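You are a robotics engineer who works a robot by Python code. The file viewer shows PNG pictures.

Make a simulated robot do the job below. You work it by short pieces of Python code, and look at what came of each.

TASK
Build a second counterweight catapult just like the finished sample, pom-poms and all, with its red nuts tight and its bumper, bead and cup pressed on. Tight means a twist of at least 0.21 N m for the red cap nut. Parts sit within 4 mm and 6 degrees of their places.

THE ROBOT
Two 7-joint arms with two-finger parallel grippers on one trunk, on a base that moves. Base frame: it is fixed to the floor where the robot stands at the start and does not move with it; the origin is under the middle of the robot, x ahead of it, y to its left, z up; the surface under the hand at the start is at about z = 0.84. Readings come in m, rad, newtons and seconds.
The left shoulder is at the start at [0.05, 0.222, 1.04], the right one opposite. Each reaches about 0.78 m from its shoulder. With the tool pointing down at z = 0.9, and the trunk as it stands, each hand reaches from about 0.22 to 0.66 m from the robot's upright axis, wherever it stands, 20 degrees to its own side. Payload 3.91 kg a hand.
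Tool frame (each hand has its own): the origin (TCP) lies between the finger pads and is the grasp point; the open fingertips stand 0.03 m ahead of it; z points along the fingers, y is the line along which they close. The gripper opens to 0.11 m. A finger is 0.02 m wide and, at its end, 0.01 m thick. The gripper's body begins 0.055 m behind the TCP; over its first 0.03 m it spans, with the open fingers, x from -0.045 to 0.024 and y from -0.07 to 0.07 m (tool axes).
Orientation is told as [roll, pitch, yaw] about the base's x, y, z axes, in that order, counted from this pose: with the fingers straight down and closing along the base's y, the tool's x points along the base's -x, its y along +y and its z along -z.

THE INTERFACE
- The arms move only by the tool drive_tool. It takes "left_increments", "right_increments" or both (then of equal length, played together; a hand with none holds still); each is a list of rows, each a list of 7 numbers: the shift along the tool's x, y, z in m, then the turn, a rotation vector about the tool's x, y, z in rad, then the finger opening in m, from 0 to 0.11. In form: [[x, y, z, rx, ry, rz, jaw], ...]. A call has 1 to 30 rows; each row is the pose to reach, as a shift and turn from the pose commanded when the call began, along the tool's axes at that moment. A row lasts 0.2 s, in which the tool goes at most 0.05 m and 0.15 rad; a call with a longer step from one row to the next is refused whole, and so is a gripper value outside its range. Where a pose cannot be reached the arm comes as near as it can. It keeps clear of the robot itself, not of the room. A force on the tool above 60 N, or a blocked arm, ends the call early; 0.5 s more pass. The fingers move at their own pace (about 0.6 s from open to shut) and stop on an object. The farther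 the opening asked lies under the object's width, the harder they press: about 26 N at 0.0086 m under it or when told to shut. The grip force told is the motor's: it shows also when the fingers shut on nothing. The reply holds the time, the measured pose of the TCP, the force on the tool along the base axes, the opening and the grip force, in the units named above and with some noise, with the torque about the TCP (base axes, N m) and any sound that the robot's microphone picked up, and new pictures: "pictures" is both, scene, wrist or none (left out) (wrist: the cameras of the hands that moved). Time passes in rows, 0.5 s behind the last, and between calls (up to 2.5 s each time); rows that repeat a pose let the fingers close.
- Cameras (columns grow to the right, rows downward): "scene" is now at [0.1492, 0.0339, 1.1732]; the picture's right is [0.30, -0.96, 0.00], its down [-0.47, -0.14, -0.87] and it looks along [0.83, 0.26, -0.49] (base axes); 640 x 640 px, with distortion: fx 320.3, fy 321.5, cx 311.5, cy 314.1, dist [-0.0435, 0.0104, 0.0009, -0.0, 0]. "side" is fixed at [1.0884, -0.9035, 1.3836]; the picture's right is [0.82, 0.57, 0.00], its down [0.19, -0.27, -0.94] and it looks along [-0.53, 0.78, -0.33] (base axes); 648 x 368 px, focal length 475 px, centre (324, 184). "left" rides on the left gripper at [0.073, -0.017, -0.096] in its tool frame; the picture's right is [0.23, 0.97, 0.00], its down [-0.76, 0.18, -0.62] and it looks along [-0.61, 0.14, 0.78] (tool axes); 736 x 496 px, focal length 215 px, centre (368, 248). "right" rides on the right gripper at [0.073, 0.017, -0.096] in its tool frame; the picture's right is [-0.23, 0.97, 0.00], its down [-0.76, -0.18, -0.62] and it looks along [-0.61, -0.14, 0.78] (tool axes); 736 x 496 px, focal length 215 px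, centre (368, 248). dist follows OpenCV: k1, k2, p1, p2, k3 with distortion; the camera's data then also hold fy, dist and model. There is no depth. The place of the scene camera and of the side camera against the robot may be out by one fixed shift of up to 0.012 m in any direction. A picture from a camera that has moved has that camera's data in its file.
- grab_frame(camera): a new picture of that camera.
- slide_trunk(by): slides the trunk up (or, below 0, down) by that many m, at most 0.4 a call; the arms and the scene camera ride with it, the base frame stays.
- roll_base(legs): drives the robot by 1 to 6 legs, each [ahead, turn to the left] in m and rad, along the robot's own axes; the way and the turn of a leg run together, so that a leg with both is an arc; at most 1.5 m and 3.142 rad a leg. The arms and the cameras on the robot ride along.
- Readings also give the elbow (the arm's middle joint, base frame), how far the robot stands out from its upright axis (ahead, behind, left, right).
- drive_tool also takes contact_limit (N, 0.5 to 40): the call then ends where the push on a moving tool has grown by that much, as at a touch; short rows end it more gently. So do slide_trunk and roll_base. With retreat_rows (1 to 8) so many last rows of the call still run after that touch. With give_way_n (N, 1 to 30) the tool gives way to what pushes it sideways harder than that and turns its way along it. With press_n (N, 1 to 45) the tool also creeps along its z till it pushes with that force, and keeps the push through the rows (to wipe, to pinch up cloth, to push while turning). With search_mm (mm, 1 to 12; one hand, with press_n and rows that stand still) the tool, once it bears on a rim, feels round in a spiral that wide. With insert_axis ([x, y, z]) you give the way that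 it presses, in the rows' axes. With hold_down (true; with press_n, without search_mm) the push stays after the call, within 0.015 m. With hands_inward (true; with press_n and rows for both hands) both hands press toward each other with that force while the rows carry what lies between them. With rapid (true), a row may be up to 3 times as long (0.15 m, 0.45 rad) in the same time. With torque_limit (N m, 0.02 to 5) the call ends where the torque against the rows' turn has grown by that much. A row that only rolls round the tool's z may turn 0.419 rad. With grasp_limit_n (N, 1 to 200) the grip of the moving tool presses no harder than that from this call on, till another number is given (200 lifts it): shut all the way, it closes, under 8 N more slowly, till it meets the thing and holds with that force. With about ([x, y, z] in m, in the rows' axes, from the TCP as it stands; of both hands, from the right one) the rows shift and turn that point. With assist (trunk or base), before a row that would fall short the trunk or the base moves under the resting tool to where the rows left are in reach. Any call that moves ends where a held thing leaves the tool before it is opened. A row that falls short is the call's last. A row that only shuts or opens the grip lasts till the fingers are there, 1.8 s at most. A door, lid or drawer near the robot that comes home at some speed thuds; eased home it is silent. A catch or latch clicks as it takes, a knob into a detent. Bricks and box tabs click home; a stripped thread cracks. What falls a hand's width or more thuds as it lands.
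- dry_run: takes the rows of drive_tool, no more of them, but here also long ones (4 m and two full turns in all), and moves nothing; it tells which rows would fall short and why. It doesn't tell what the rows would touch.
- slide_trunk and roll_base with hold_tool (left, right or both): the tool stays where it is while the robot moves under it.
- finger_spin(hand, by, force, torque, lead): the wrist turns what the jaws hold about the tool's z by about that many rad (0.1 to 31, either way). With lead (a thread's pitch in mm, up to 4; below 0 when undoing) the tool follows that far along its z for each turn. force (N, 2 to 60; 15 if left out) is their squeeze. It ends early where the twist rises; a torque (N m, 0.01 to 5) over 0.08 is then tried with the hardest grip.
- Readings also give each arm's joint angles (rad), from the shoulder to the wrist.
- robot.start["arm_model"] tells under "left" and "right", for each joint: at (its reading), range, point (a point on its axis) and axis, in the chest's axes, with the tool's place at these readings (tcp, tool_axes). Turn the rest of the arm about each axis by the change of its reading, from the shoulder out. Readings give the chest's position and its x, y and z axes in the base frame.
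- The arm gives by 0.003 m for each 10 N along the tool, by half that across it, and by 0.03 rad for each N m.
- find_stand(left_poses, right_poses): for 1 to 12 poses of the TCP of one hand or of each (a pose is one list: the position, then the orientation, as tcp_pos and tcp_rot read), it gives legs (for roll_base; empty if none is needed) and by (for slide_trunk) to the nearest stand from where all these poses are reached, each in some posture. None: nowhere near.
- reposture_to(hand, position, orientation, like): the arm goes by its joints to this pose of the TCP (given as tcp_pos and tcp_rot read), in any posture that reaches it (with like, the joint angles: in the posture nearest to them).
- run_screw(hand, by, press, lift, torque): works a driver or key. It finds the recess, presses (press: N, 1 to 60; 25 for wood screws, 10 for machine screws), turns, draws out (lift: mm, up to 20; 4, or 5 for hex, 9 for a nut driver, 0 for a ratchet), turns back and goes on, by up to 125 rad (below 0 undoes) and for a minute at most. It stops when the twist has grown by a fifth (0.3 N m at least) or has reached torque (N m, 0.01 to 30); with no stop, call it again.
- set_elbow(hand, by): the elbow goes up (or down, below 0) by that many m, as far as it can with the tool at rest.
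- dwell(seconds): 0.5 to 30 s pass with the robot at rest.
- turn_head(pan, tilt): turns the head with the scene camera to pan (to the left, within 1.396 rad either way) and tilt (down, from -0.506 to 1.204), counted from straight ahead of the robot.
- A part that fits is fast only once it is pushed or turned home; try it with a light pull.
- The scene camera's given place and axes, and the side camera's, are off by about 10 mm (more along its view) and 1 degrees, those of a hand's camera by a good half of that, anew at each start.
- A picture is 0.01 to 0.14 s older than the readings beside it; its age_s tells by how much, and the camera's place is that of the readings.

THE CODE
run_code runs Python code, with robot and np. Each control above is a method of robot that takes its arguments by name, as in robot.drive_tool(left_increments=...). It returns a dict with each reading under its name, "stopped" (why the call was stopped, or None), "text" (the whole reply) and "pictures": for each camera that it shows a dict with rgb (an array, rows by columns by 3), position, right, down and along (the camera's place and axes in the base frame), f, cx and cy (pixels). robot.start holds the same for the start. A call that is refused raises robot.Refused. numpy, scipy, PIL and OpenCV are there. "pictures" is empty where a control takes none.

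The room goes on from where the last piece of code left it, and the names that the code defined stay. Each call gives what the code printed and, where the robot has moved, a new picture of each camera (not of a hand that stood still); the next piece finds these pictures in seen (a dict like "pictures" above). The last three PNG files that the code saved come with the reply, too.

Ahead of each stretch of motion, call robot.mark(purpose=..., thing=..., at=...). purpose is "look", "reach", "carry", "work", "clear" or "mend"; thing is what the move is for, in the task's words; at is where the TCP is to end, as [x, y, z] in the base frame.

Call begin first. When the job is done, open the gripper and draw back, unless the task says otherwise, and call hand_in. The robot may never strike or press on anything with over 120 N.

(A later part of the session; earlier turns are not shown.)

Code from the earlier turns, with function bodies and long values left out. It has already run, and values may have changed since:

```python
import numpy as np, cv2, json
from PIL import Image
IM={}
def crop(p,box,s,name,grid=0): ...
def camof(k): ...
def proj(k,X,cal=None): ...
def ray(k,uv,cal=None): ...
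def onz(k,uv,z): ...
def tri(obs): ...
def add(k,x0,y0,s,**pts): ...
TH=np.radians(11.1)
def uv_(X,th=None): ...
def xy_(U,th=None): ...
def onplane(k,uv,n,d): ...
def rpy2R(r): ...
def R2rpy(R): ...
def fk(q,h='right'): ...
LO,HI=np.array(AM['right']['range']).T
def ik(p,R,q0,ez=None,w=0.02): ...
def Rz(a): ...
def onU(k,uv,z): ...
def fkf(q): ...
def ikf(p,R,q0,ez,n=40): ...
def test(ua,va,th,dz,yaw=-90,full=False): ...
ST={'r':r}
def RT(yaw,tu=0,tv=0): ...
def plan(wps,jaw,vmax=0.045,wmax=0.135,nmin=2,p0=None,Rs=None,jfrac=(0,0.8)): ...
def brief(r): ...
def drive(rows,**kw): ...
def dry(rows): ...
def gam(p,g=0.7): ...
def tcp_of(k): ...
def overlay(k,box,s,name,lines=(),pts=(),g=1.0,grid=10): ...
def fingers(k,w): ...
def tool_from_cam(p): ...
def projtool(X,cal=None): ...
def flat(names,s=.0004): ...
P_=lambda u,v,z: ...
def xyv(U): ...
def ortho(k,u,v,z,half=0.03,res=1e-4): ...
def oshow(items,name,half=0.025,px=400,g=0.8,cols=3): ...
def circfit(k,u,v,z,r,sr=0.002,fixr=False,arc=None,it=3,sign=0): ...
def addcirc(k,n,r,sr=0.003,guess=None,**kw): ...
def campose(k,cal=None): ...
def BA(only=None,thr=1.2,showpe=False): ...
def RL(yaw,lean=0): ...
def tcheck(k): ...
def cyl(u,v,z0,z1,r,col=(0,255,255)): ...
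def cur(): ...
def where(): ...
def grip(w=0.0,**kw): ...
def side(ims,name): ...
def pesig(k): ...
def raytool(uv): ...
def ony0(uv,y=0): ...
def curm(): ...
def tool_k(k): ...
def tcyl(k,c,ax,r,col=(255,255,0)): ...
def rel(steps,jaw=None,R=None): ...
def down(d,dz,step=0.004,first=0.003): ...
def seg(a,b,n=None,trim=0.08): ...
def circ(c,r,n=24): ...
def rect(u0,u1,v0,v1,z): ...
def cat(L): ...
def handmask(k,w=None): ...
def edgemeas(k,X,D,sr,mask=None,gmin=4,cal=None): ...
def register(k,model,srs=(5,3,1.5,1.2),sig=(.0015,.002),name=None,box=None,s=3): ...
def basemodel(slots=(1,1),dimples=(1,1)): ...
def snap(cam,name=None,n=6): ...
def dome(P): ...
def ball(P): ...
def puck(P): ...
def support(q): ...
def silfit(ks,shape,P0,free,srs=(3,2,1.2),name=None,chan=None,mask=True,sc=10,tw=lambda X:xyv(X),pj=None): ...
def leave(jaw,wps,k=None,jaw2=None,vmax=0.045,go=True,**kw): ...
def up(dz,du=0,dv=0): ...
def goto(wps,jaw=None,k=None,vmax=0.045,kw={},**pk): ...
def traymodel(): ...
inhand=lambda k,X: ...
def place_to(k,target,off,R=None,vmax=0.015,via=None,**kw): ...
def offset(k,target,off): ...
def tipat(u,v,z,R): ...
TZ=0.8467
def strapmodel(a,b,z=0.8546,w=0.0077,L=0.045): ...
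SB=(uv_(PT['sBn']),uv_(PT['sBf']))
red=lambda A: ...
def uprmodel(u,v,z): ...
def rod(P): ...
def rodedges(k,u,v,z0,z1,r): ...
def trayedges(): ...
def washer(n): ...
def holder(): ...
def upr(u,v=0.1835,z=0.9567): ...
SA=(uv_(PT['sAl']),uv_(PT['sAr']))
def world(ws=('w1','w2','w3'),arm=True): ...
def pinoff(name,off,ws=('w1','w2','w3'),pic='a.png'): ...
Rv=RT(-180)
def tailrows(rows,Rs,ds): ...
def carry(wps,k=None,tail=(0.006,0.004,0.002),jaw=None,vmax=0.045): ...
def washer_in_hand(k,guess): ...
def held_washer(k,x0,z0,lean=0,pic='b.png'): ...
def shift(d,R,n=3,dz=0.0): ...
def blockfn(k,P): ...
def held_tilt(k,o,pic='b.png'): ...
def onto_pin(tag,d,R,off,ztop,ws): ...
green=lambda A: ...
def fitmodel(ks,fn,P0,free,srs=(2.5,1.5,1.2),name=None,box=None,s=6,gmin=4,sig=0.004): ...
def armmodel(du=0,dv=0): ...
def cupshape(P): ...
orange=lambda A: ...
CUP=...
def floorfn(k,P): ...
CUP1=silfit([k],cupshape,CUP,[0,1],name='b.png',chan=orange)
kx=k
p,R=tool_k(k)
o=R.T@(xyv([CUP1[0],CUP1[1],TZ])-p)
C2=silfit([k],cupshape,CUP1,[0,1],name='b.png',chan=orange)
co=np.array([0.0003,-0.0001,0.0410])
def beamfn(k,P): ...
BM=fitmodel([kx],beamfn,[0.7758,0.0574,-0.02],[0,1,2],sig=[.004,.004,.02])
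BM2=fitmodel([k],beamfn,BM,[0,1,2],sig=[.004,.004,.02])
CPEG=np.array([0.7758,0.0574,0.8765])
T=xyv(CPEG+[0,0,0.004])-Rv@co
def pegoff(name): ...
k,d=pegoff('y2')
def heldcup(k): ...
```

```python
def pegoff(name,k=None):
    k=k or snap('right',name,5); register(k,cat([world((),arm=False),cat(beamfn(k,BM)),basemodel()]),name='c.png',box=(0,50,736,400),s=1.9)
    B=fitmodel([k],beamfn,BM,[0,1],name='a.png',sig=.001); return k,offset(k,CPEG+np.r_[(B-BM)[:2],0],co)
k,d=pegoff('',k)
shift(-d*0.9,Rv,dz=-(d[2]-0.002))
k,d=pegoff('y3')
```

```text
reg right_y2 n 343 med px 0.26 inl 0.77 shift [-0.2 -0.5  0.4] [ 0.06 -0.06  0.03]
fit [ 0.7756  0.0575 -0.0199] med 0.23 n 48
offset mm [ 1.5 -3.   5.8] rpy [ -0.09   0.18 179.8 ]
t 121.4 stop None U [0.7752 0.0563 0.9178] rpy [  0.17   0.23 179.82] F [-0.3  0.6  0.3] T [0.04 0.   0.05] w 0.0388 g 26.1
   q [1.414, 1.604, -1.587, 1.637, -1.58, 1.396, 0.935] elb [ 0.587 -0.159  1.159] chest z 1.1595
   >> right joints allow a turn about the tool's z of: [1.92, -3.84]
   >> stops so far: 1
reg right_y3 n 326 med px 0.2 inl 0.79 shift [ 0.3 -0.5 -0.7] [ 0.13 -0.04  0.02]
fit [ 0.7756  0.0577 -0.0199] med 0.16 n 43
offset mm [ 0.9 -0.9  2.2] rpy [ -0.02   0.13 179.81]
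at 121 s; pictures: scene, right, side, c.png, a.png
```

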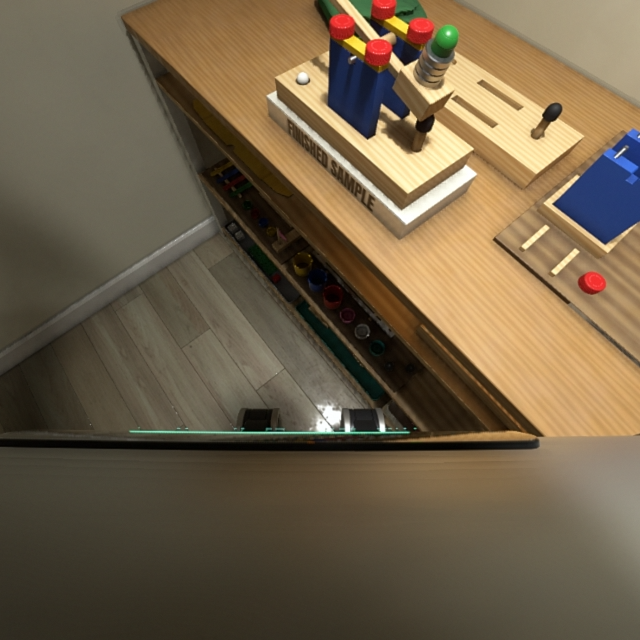

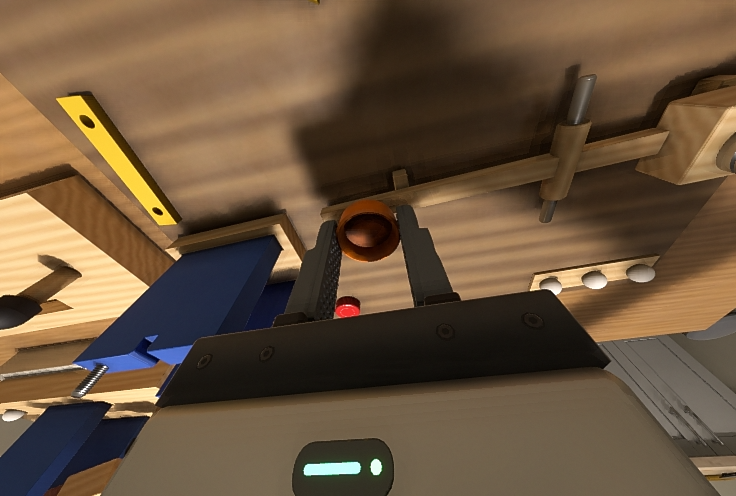

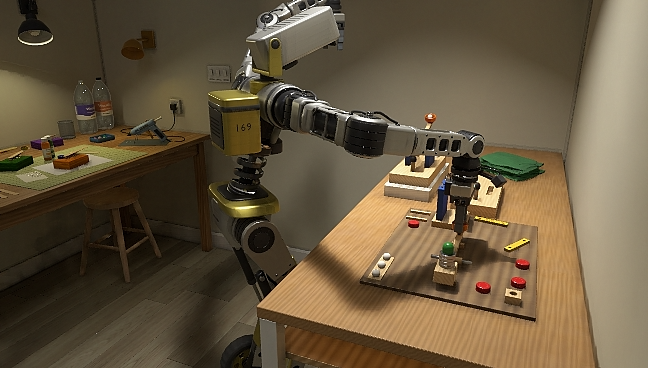

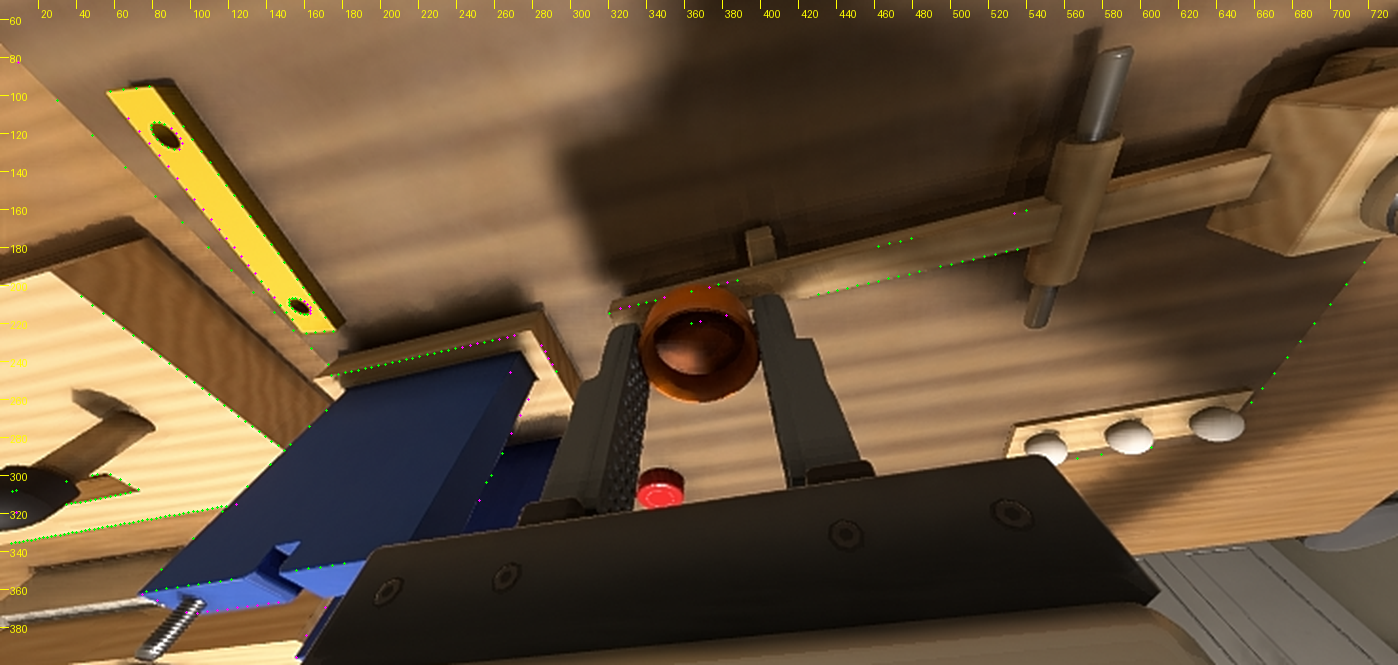

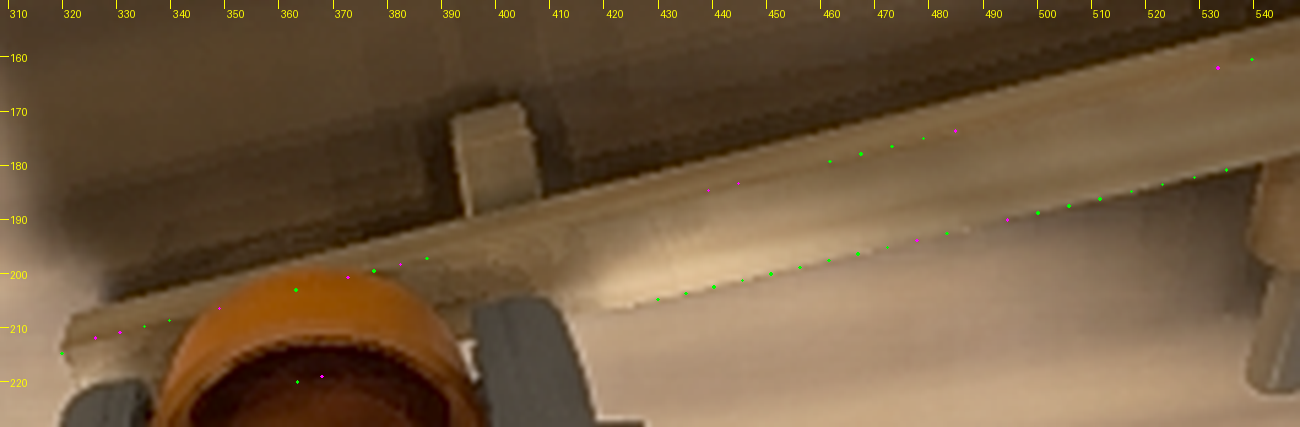

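```python
robot.mark(purpose='work',thing='orange cup',at=list(xyv(CPEG-[0,0,0.0085])-Rv@co))
c_=(-0.0006,0.0006)
r=drive(rel([(c_[0],c_[1],-0.0005)]+down(c_,0.0165,step=0.0015,first=0.002),R=Rv),contact_limit=9)
k,d=pegoff('y4'); heldcup(k)
```

```text
t 123.9 stop stopped in row 10 (right hand): the force on the tool changed by as much as was asked; the commanded pose now lies on the row's line, as far along as the tool got U [0.7742 0.0583 0.9098] rpy [  0.29   0.4  179.76] F [0.7 1.  2.4] T [-0.17  0.   -0.01] w 0.0388 g 26.0
   q [1.395, 1.599, -1.593, 1.639, -1.588, 1.372, 0.944] elb [ 0.588 -0.158  1.157] chest z 1.1594
   >> right joints allow a turn about the tool's z of: [1.92, -3.84]
   >> heard: snap
   >> stops so far: 1
   >> stopped in row 10 (right hand): the force on the tool changed by as much as was asked; the commanded pose now lies on the row's line, as far along as the tool got
reg right_y4 n 303 med px 0.23 inl 0.72 shift [-0.1 -1.8 -1.1] [ 0.08 -0.05 -0.09]
fit [ 0.7737  0.0575 -0.0199] med 0.31 n 42
offset mm [ 1.1 -0.4 -6.4] rpy [  0.19   0.38 179.68]
sil [ 0.0002 -0.0001 -0.0163  0.0204 -0.0305  0.0189] med 0.3 n 20
at 124 s; pictures: scene, right, side, c.png, a.png, b.png
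```

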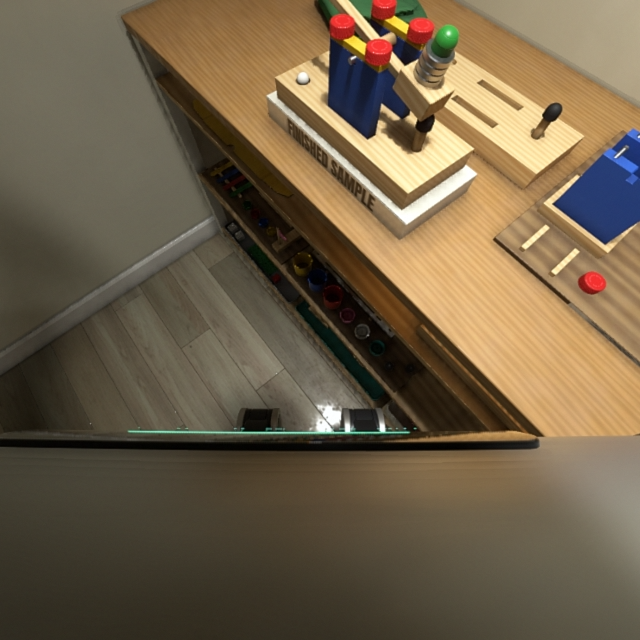

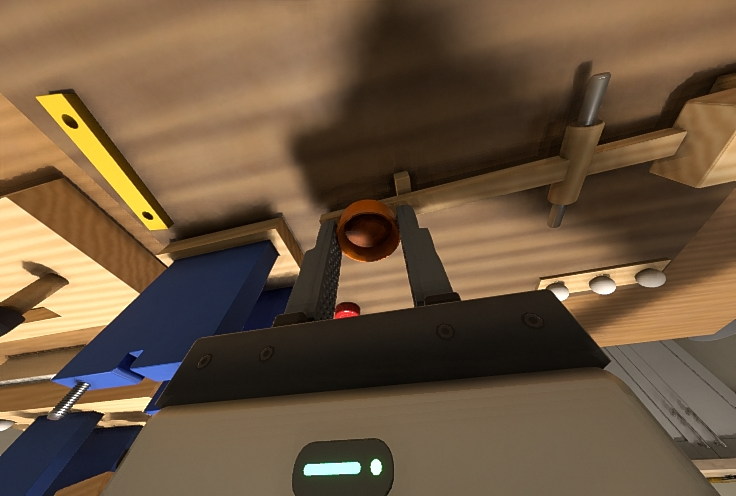

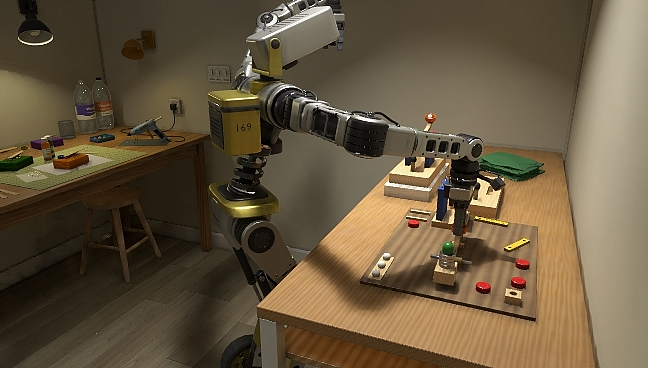

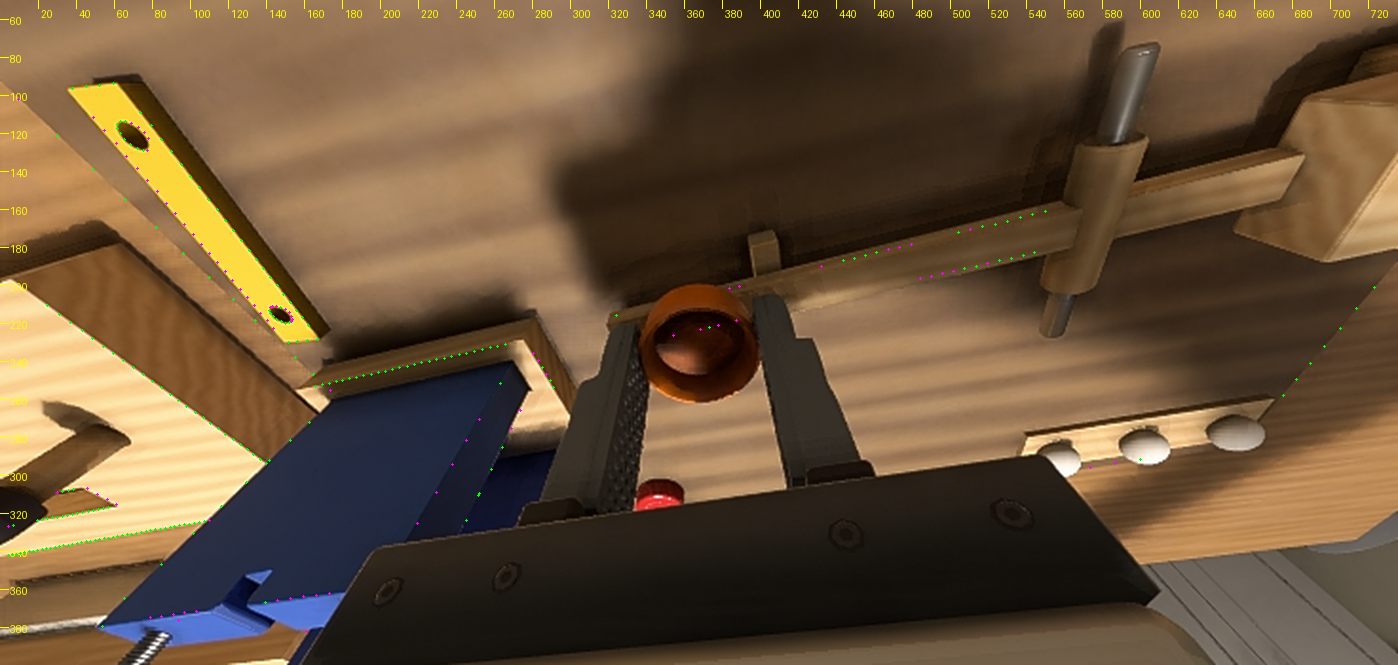

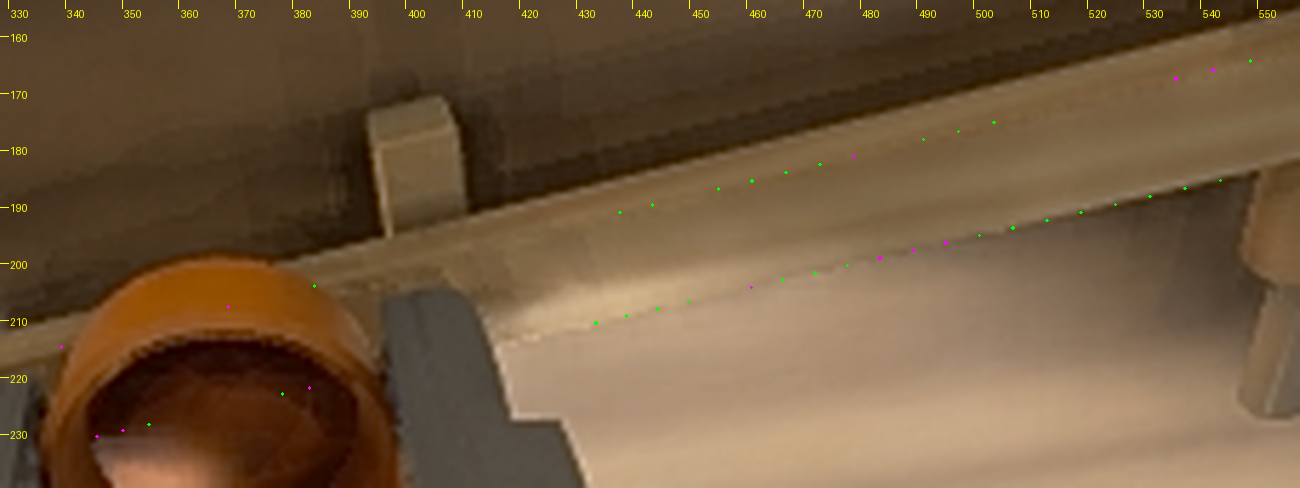

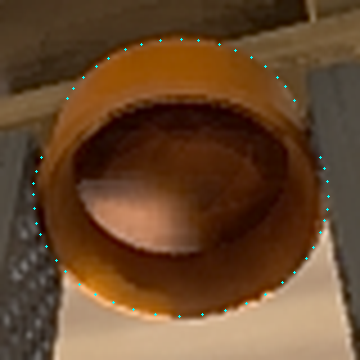

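```python
def ikU(tip,R,th,ez=0.0,q0=None,ua=0.1472,va=0.1173,cz=1.159):
    p=xyv(tip)-0.03*R[:,2]; B=Rz(-(TH+th)); pl=B@(p-xyv((ua,va,cz)))
    q,e,pts=ikf(pl,B@R,q0 if q0 is not None else np.array([1.5,1.6,-1.6,1.3,-1.5,1.4,0.3]),ez)
    m=np.minimum(q-LO,HI-q); return q,e,m,pts
def show(n,tip,R,th,ezs=(-0.03,0.0,0.06,0.12)):
    out=[]; q=None
    for ez in ezs:
        q,e,m,pts=ikU(tip,R,np.radians(th),ez,q); out.append('X' if e>2e-3 else f'{m.min():.2f}/{m.argmin()+1}')
    print(f'{n:8s}',th,out,'d',round(np.linalg.norm(pts[5]-pts[1]),3),np.round(q,2))
for th in (70,76,82):
    show('u1',(0.708,0.183,0.915),RT(-90),th); show('u1up',(0.708,0.183,0.99),RT(-90),th)
    show('slotF',(0.816,0.4265,0.96),RT(-90),th); show('stud',(0.816,0.4585,0.99),RT(-150),th)
    show('arm',(0.78,-0.135,0.87),RT(-90),th); show('armL',(0.78,-0.135,0.87),RT(-90,0,-13),th)
    show('n1',(0.645,0.113,0.85),RT(-150),th); show('n4',(0.86,-0.156,0.85),RT(-200),th); show('n2',(0.932,-0.014,0.85),RT(-195),th); show('n3',(0.927,-0.105,0.85),RL(-200,10),th)
    show('p1',(0.635,-0.112,0.855),RT(-270,-20,-10),th); show('p3',(0.635,-0.196,0.855),RT(-270,-20,-10),th); show('p3b',(0.635,-0.196,0.855),RT(-270,-30,0),th); show('p3c',(0.635,-0.196,0.855),RT(-270,0,-30),th)
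    show('dF',(0.817,0.541,0.875),RT(-135,12,12),th); show('cup',(0.782,0.555,1.0),RT(-135,12,12),th)
```

```text
u1       70 ['0.41/6', '0.51/4', '0.51/4', '0.50/2'] d 0.349 [ 0.46  2.07 -0.94  2.01 -1.3   1.03 -0.32]
u1up     70 ['0.15/6', '0.26/6', '0.48/6', '0.45/2'] d 0.352 [ 0.66  2.12 -0.85  1.99 -1.22  1.31 -0.35]
slotF    70 ['0.23/6', '0.36/6', '0.19/3', '-0.83/3'] d 0.558 [ 2.06  0.52 -3.4   0.77 -0.    1.22 -0.92]
stud     70 ['-0.18/5', '0.21/6', '0.01/3', '-0.76/3'] d 0.579 [ 1.94  0.5  -3.32  0.47  0.    1.42  0.17]
arm      70 ['0.14/2', '0.16/2', '0.22/2', '0.33/2'] d 0.469 [ 0.74  2.24 -1.9   1.43 -0.67  0.8  -1.64]
armL     70 ['0.18/2', '0.21/2', '0.27/2', '0.34/2'] d 0.449 [ 0.73  2.22 -1.79  1.54 -1.13  0.84 -1.21]
n1       70 ['0.26/4', '0.26/4', '0.26/4', '0.26/4'] d 0.287 [ 0.63  2.15 -1.41  2.26 -1.6   0.76  0.87]
n4       70 ['0.47/2', '0.52/2', '0.53/3', '0.55/3'] d 0.552 [ 0.43  1.84 -2.01  0.84 -0.    0.98 -0.12]
n2       70 ['-0.04/3', '0.50/4', '0.18/1', '0.20/1'] d 0.574 [-0.95  1.78 -0.61  0.56  0.    1.13  0.08]
n3       70 ['0.54/3', '0.55/3', '0.75/4', '0.76/4'] d 0.556 [-0.06  1.79 -1.51  0.79 -0.    0.83  0.02]
p1       70 ['-0.01/2', '0.03/2', '0.11/2', '0.22/2'] d 0.387 [ 0.87  2.35 -1.91  1.84 -1.17  1.06  2.  ]
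p3       70 ['-0.09/2', '-0.05/2', '0.04/2', '0.20/2'] d 0.429 [ 0.88  2.37 -2.09  1.64 -1.06  1.01  1.69]
p3b      70 ['0.03/2', '0.08/2', '0.20/2', '0.35/3'] d 0.482 [ 0.58  2.09 -2.22  1.35 -0.35  1.1   1.15]
p3c      70 ['-0.24/2', '-0.20/2', '-0.09/2', '0.05/2'] d 0.334 [ 0.98  2.51 -2.07  2.07 -1.97  0.99  2.52]
dF       70 ['0.51/4', '0.28/3', '-0.64/3', '-0.64/3'] d 0.574 [ 1.73  0.42 -3.21  0.56 -0.    0.86  0.01]
cup      70 ['0.39/6', '0.51/6', '0.47/3', '-0.68/3'] d 0.559 [ 2.07  0.35 -3.25  0.76 -0.11  0.98  0.12]
u1       76 ['0.41/6', '0.46/2', '0.45/2', '0.39/2'] d 0.341 [ 0.72  2.17 -1.23  2.04 -1.31  1.03 -0.37]
u1up     76 ['0.15/6', '0.26/6', '0.41/2', '0.32/2'] d 0.344 [ 0.86  2.25 -1.08  2.02 -1.22  1.31 -0.4 ]
slotF    76 ['0.24/6', '0.36/6', '0.16/3', '-0.76/3'] d 0.542 [ 2.22  0.71 -3.33  0.92 -0.27  1.15 -0.83]
stud     76 ['0.11/6', '0.24/6', '0.29/3', '-0.89/3'] d 0.563 [ 2.11  0.59 -3.46  0.71 -0.    1.3   0.14]
arm      76 ['0.02/2', '0.04/2', '0.11/2', '0.27/2'] d 0.48 [ 0.81  2.29 -2.09  1.37 -0.54  0.8  -1.78]
armL     76 ['0.05/2', '0.07/2', '0.14/2', '0.26/2'] d 0.457 [ 0.83  2.31 -1.97  1.49 -1.07  0.82 -1.3 ]
n1       76 ['0.14/2', '0.18/2', '0.24/2', '0.25/4'] d 0.284 [ 0.82  2.28 -1.65  2.27 -1.61  0.76  0.79]
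n4       76 ['0.38/2', '0.43/2', '0.07/3', '0.07/3'] d 0.561 [ 0.9   1.9  -2.49  0.74 -0.    1.04 -0.16]
n2       76 ['0.30/3', '0.43/3', '0.46/4', '0.48/4'] d 0.577 [-0.22  1.67 -1.35  0.51 -0.    1.15  0.04]
n3       76 ['0.51/2', '0.46/3', '0.37/3', '0.38/3'] d 0.562 [ 0.6   1.8  -2.18  0.72  0.01  0.86 -0.03]
p1       76 ['-0.15/2', '-0.11/2', '-0.02/2', '0.11/2'] d 0.396 [ 0.95  2.45 -2.05  1.8  -1.16  1.05  1.93]
p3       76 ['-0.21/2', '-0.17/2', '-0.07/2', '0.13/2'] d 0.442 [ 0.93  2.44 -2.23  1.57 -0.99  0.98  1.59]
p3b      76 ['-0.07/2', '-0.03/2', '0.12/2', '0.10/3'] d 0.495 [ 0.81  2.16 -2.47  1.27 -0.36  1.13  1.1 ]
p3c      76 ['-0.39/2', '-0.35/2', '-0.23/2', '-0.07/2'] d 0.346 [ 1.03  2.64 -2.17  2.02 -1.97  0.95  2.45]
dF       76 ['0.75/4', '0.52/3', '-0.67/3', '-0.73/3'] d 0.556 [ 1.87  0.54 -3.3   0.79  0.01  0.74 -0.02]
cup      76 ['0.39/6', '0.50/6', '0.48/3', '-0.30/3'] d 0.54 [ 2.19  0.68 -2.87  0.94 -0.75  1.    0.38]
u1       82 ['0.26/2', '0.28/2', '0.28/2', '0.26/2'] d 0.338 [ 0.88  2.31 -1.43  2.05 -1.32  1.03 -0.43]
u1up     82 ['0.15/6', '0.26/6', '0.24/2', '0.17/2'] d 0.341 [ 0.98  2.39 -1.23  2.04 -1.23  1.31 -0.46]
slotF    82 ['0.24/6', '0.36/6', '-0.07/3', '-0.73/3'] d 0.529 [ 2.44  0.94 -3.3   1.03 -0.58  1.16 -0.71]
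stud     82 ['0.12/6', '0.24/6', '0.20/3', '-0.71/3'] d 0.549 [ 2.32  0.84 -3.28  0.86 -0.44  1.27  0.29]
arm      82 ['-0.09/2', '-0.07/2', '0.02/2', '0.25/3'] d 0.493 [ 0.81  2.3  -2.31  1.29 -0.26  0.79 -2.  ]
armL     82 ['-0.07/2', '-0.05/2', '0.03/2', '0.19/2'] d 0.468 [ 0.88  2.37 -2.13  1.43 -0.96  0.78 -1.42]
n1       82 ['-0.05/2', '-0.01/2', '0.06/2', '0.14/2'] d 0.286 [ 0.95  2.43 -1.82  2.26 -1.61  0.76  0.7 ]
n4       82 ['0.32/2', '0.23/3', '-0.29/3', '-0.28/3'] d 0.573 [ 1.25  1.99 -2.85  0.58  0.    1.12 -0.19]
n2       82 ['0.16/3', '-0.44/3', '-0.35/3', '-0.26/3'] d 0.582 [ 1.25  1.7  -2.82  0.39  0.    1.21 -0.  ]
n3       82 ['0.44/2', '0.26/3', '-0.15/3', '-0.14/3'] d 0.571 [ 1.12  1.88 -2.71  0.6   0.01  0.93 -0.07]
p1       82 ['-0.28/2', '-0.24/2', '-0.14/2', '0.02/2'] d 0.409 [ 0.99  2.55 -2.17  1.74 -1.13  1.04  1.84]
p3       82 ['-0.31/2', '-0.28/2', '-0.17/2', '0.09/2'] d 0.458 [ 0.95  2.47 -2.4   1.49 -0.85  0.94  1.45]
p3b      82 ['-0.16/2', '-0.11/2', '0.06/2', '-0.10/3'] d 0.51 [ 0.99  2.25 -2.67  1.17 -0.37  1.18  1.06]
p3c      82 ['-0.52/2', '-0.48/2', '-0.36/2', '-0.18/2'] d 0.361 [ 1.06  2.74 -2.27  1.95 -1.95  0.9   2.38]
dF       82 ['0.86/6', '0.58/3', '-0.37/3', '-0.84/3'] d 0.541 [ 1.98  0.65 -3.4   0.93  0.02  0.66 -0.07]
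cup      82 ['0.38/6', '0.50/6', '0.37/3', '-0.32/3'] d 0.523 [ 2.34  0.88 -2.89  1.08 -0.96  1.01  0.47]
at 124 s; pictures: none, as the robot has not moved
```

```python
Ru=RT(-90)
robot.mark(purpose='reach',thing='blue upright',at=list(P_(0.7622,0.1835,0.953)))
leave(0.054,[up(0.04),(P_(0.772,0.075,1.01),RT(-160)),(P_(0.765,0.15,1.035),RT(-110)),(P_(0.7622,0.1835,1.018),Ru)],k=k,jaw2=0.032)
k=snap('right','z',6)
def world2(ups=(0.7078,0.7622),straps='AB'):
    L=trayedges()+holder()
    for u in ups: L+=upr(u)
    if 'A' in straps: L+=strapmodel(*SA)
    if 'B' in straps: L+=strapmodel(*SB)
    return cat(L)
register(k,cat([world2(),basemodel()]),name='a.png',box=(0,0,736,340),s=1.9); print(uv_(tool_k(k)[0]))
ks=snap('side','z',4); crop(IM[ks],(400,190,500,300),9,'b.png')
```

```text
dry: 16 every row is in reach
t 127.8 stop None U [0.7633 0.1842 1.0161] rpy [  0.11   0.17 -89.88] F [-0.8 -0.   0.4] T [ 0.01 -0.02 -0.01] w 0.0317 g 0.0
   q [1.503, 1.272, -1.342, 1.553, -1.593, 1.73, -0.398] elb [ 0.636 -0.068  1.16 ] chest z 1.1642
   >> right joints allow a turn about the tool's z of: [3.316, -2.618]
   >> stops so far: 1
reg right_z n 407 med px 0.34 inl 0.83 shift [ 0.   1.2 -1.5] [-0.02 -0.02 -0.05]
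[0.7627 0.1846 1.0166]
at 128 s; pictures: scene, right, side, a.png, b.png
```

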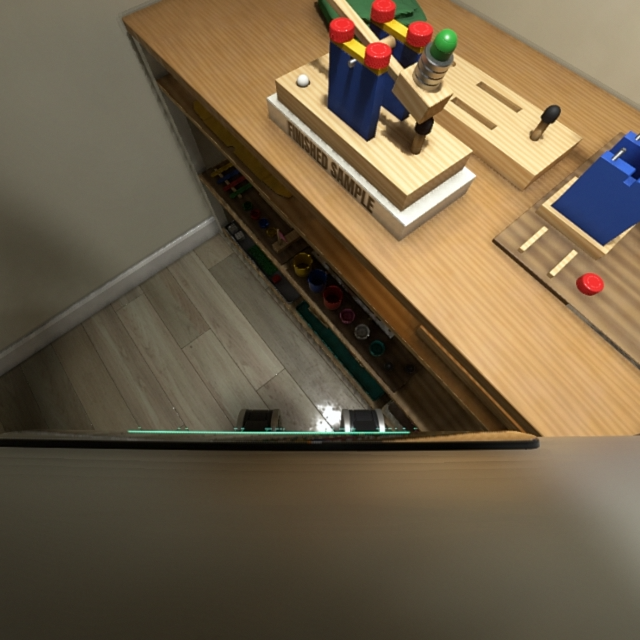

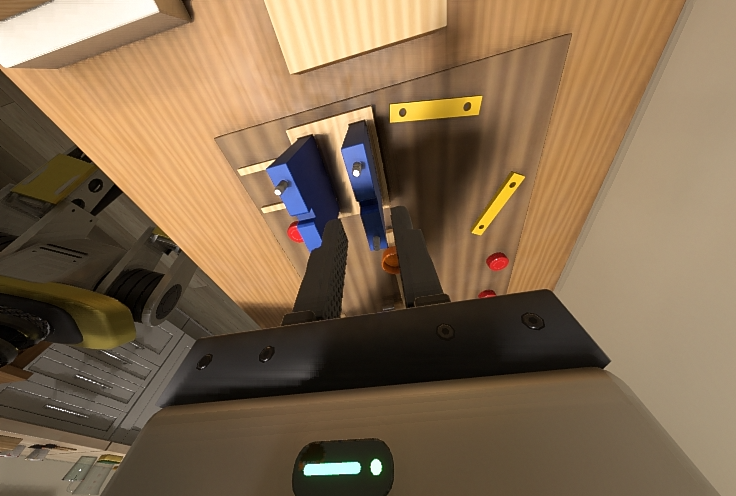

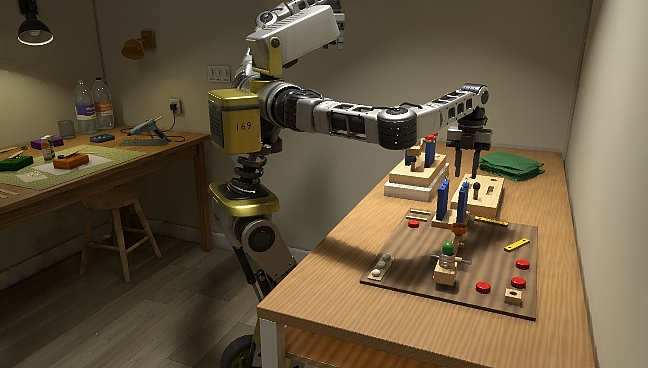

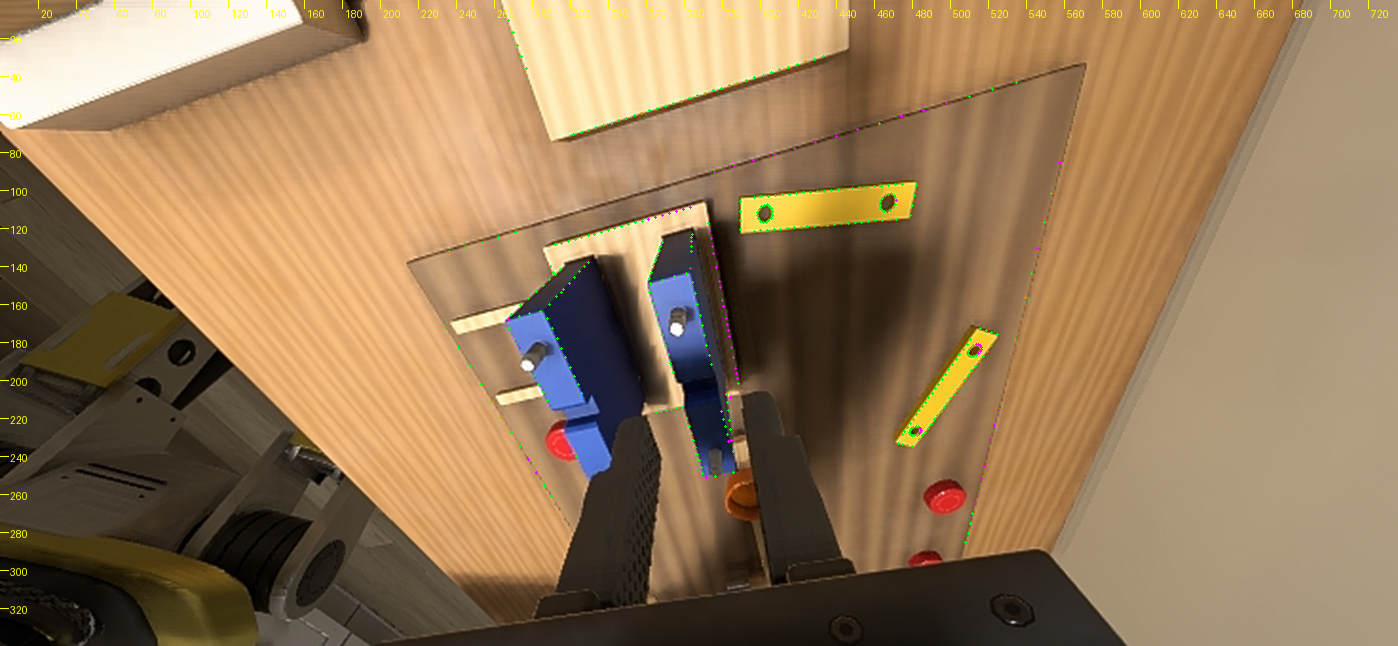

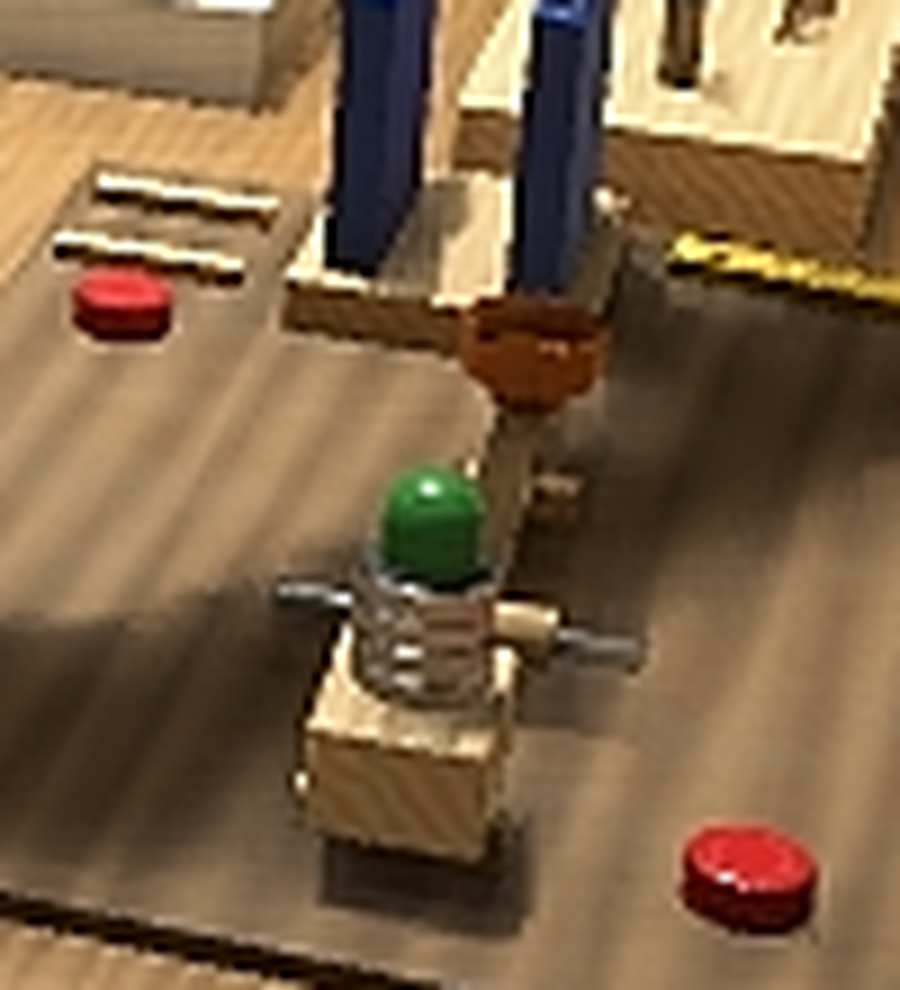

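```python
import inspect
print(k)
where()
overlay(k,(0,0,736,496),1.8,'a.png',lines=[[xyv(x) for x in L[0]] if False else None for L in []],g=.8,grid=50)
Image.fromarray(IM[k]['rgb']).resize((1472,992),Image.LANCZOS).save('a.png')
ks=snap('scene','scene_aa',1); Image.fromarray(IM[ks]['rgb']).save('b.png')
ks=snap('side','side_aa',1); Image.fromarray(IM[ks]['rgb']).resize((1296,736),Image.LANCZOS).save('c.png')
```

```text
right_z
true tcp [0.7627 0.1833 1.018 ] tip [0.7627 0.1835 0.988 ] rpy [  0.1    0.2  -89.74]
at 128 s; pictures: a.png, b.png, c.png
```

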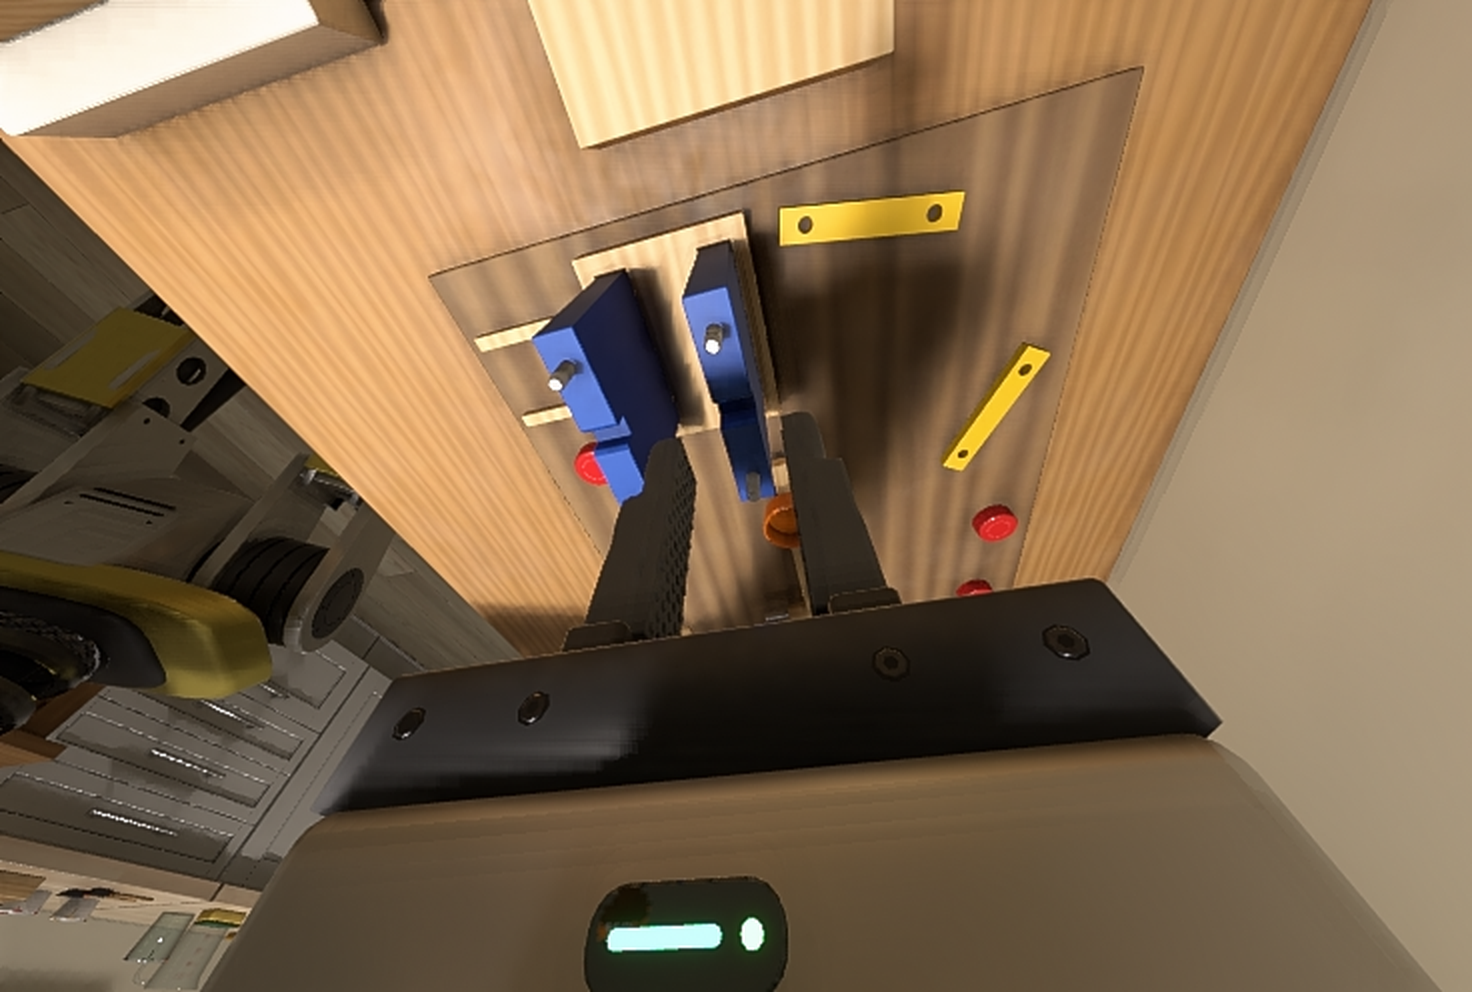

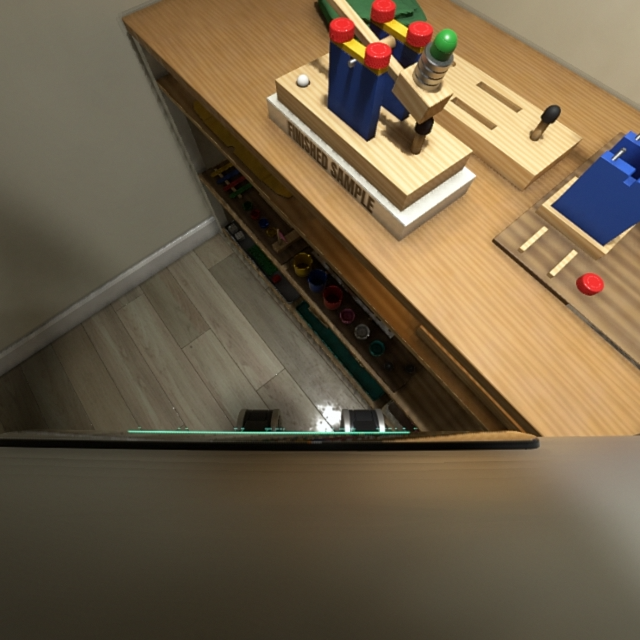

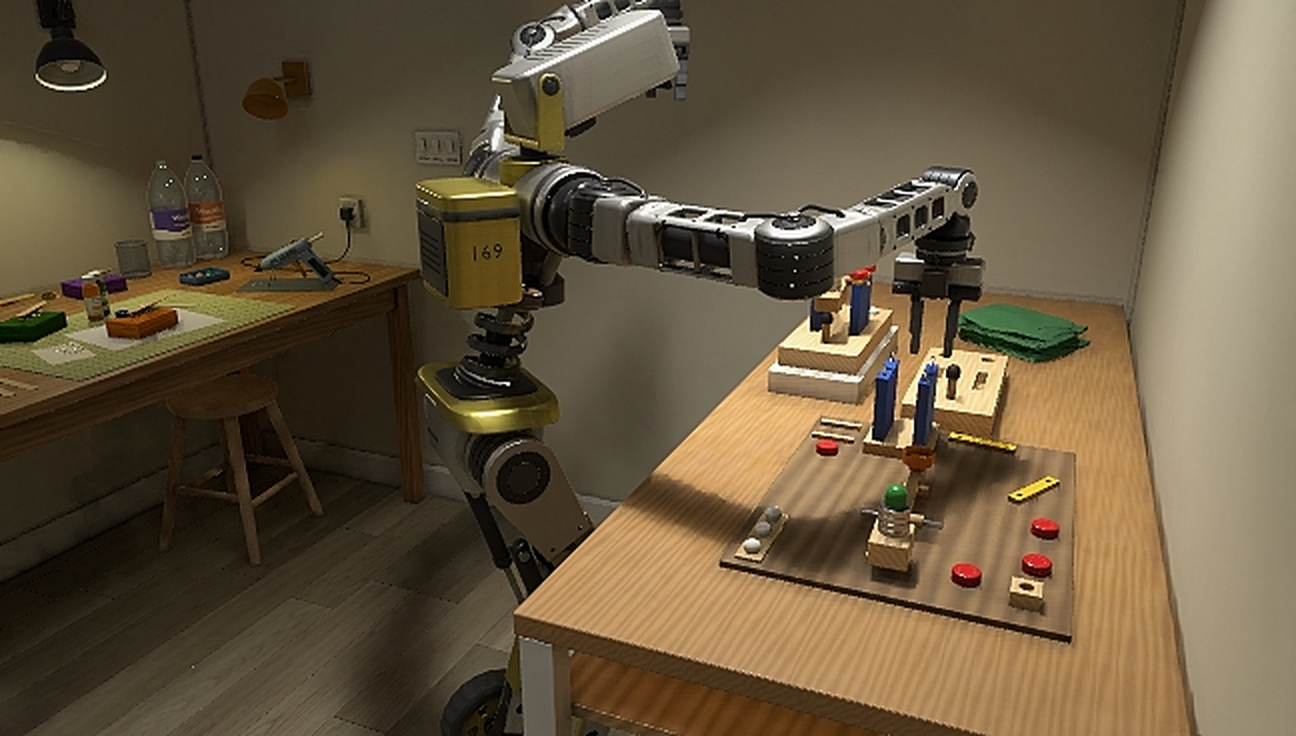

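```python
p,R=tool_k(k); print(uv_(p),np.degrees(R2rpy(Rz(-TH)@R)))
print(ST['r']['text'])
```

```text
[0.7627 0.1846 1.0166] [  0.1209   0.1818 -89.7881]
time_s: 127.8
left_tcp_pos: [0.0164, 0.7116, 1.3136]
left_tcp_rot: [-0.001, -0.002, 1.094]
left_wrist_force: [0.2, 0.3, 0.4]
left_wrist_torque: [-0.05, -0.02, 0.01]
left_gripper_width: 0.1099
left_grip_force: 0.0
left_joint angles: [-0.567, 2.552, 0.82, 0.902, 2.239, -1.998, 0.147]
left_elbow: [-0.1219, 0.4915, 1.3715]
right_tcp_pos: [0.7136, 0.3277, 1.0161]
right_tcp_rot: [0.002, 0.003, -1.375]
right_wrist_force: [-0.8, -0.2, 0.4]
right_wrist_torque: [0.01, -0.02, -0.01]
right_gripper_width: 0.0317
right_grip_force: 0.0
right_joint angles: [1.503, 1.272, -1.342, 1.553, -1.593, 1.73, -0.398]
right_elbow: [0.6371, 0.0553, 1.1603]
right joints allow a turn about the tool's z of: [3.316, -2.618]
trunk travel left (down, up): [-0.402, 0.08]
robot x, y, heading: [0.1219, 0.1435, 1.093]
stands out: [0.529, 0.293, 0.447, 0.558]
chest position: [0.1197, 0.1447, 1.1642]
chest axes: [[0.4602, 0.8878, 0.0001], [-0.8878, 0.4602, 0.0001], [0.0, -0.0001, 1.0]]
head pan, tilt: [0.002, 1.197]
stops so far: 1
at 128 s; pictures: none, as the robot has not moved
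```

```python
robot.mark(purpose="reach",thing="blue upright",at=list(map(float,P_(0.7622,0.1835,0.9525))))
r=goto([(P_(0.7622,0.1835,0.9525),Ru)],0.032,k=k,vmax=0.02)
k=snap('right','aa'); register(k,world2(),name='a.png',box=(200,0,600,300))
d=offset(k,(0.7622,0.1835,0.9525),np.zeros(3))
```

```text
dry: 6 every row is in reach
t 129.3 stop None U [0.7618 0.183  0.9545] rpy [  0.11   0.17 -90.  ] F [-0.2  0.7  0. ] T [ 0.    0.02 -0.01] w 0.0317 g 0.1
   q [1.372, 1.288, -1.388, 1.573, -1.625, 1.56, -0.394] elb [ 0.633 -0.075  1.145] chest z 1.1642
   >> right joints allow a turn about the tool's z of: [3.316, -2.618]
   >> stops so far: 1
reg right_aa n 344 med px 0.37 inl 0.72 shift [-1.4 -0.1 -1.4] [-0.03 -0.15 -0.01]
offset mm [-0.9 -1.1  1. ] rpy [  0.24   0.17 -89.93]
at 129 s; pictures: scene, right, side, a.png
```

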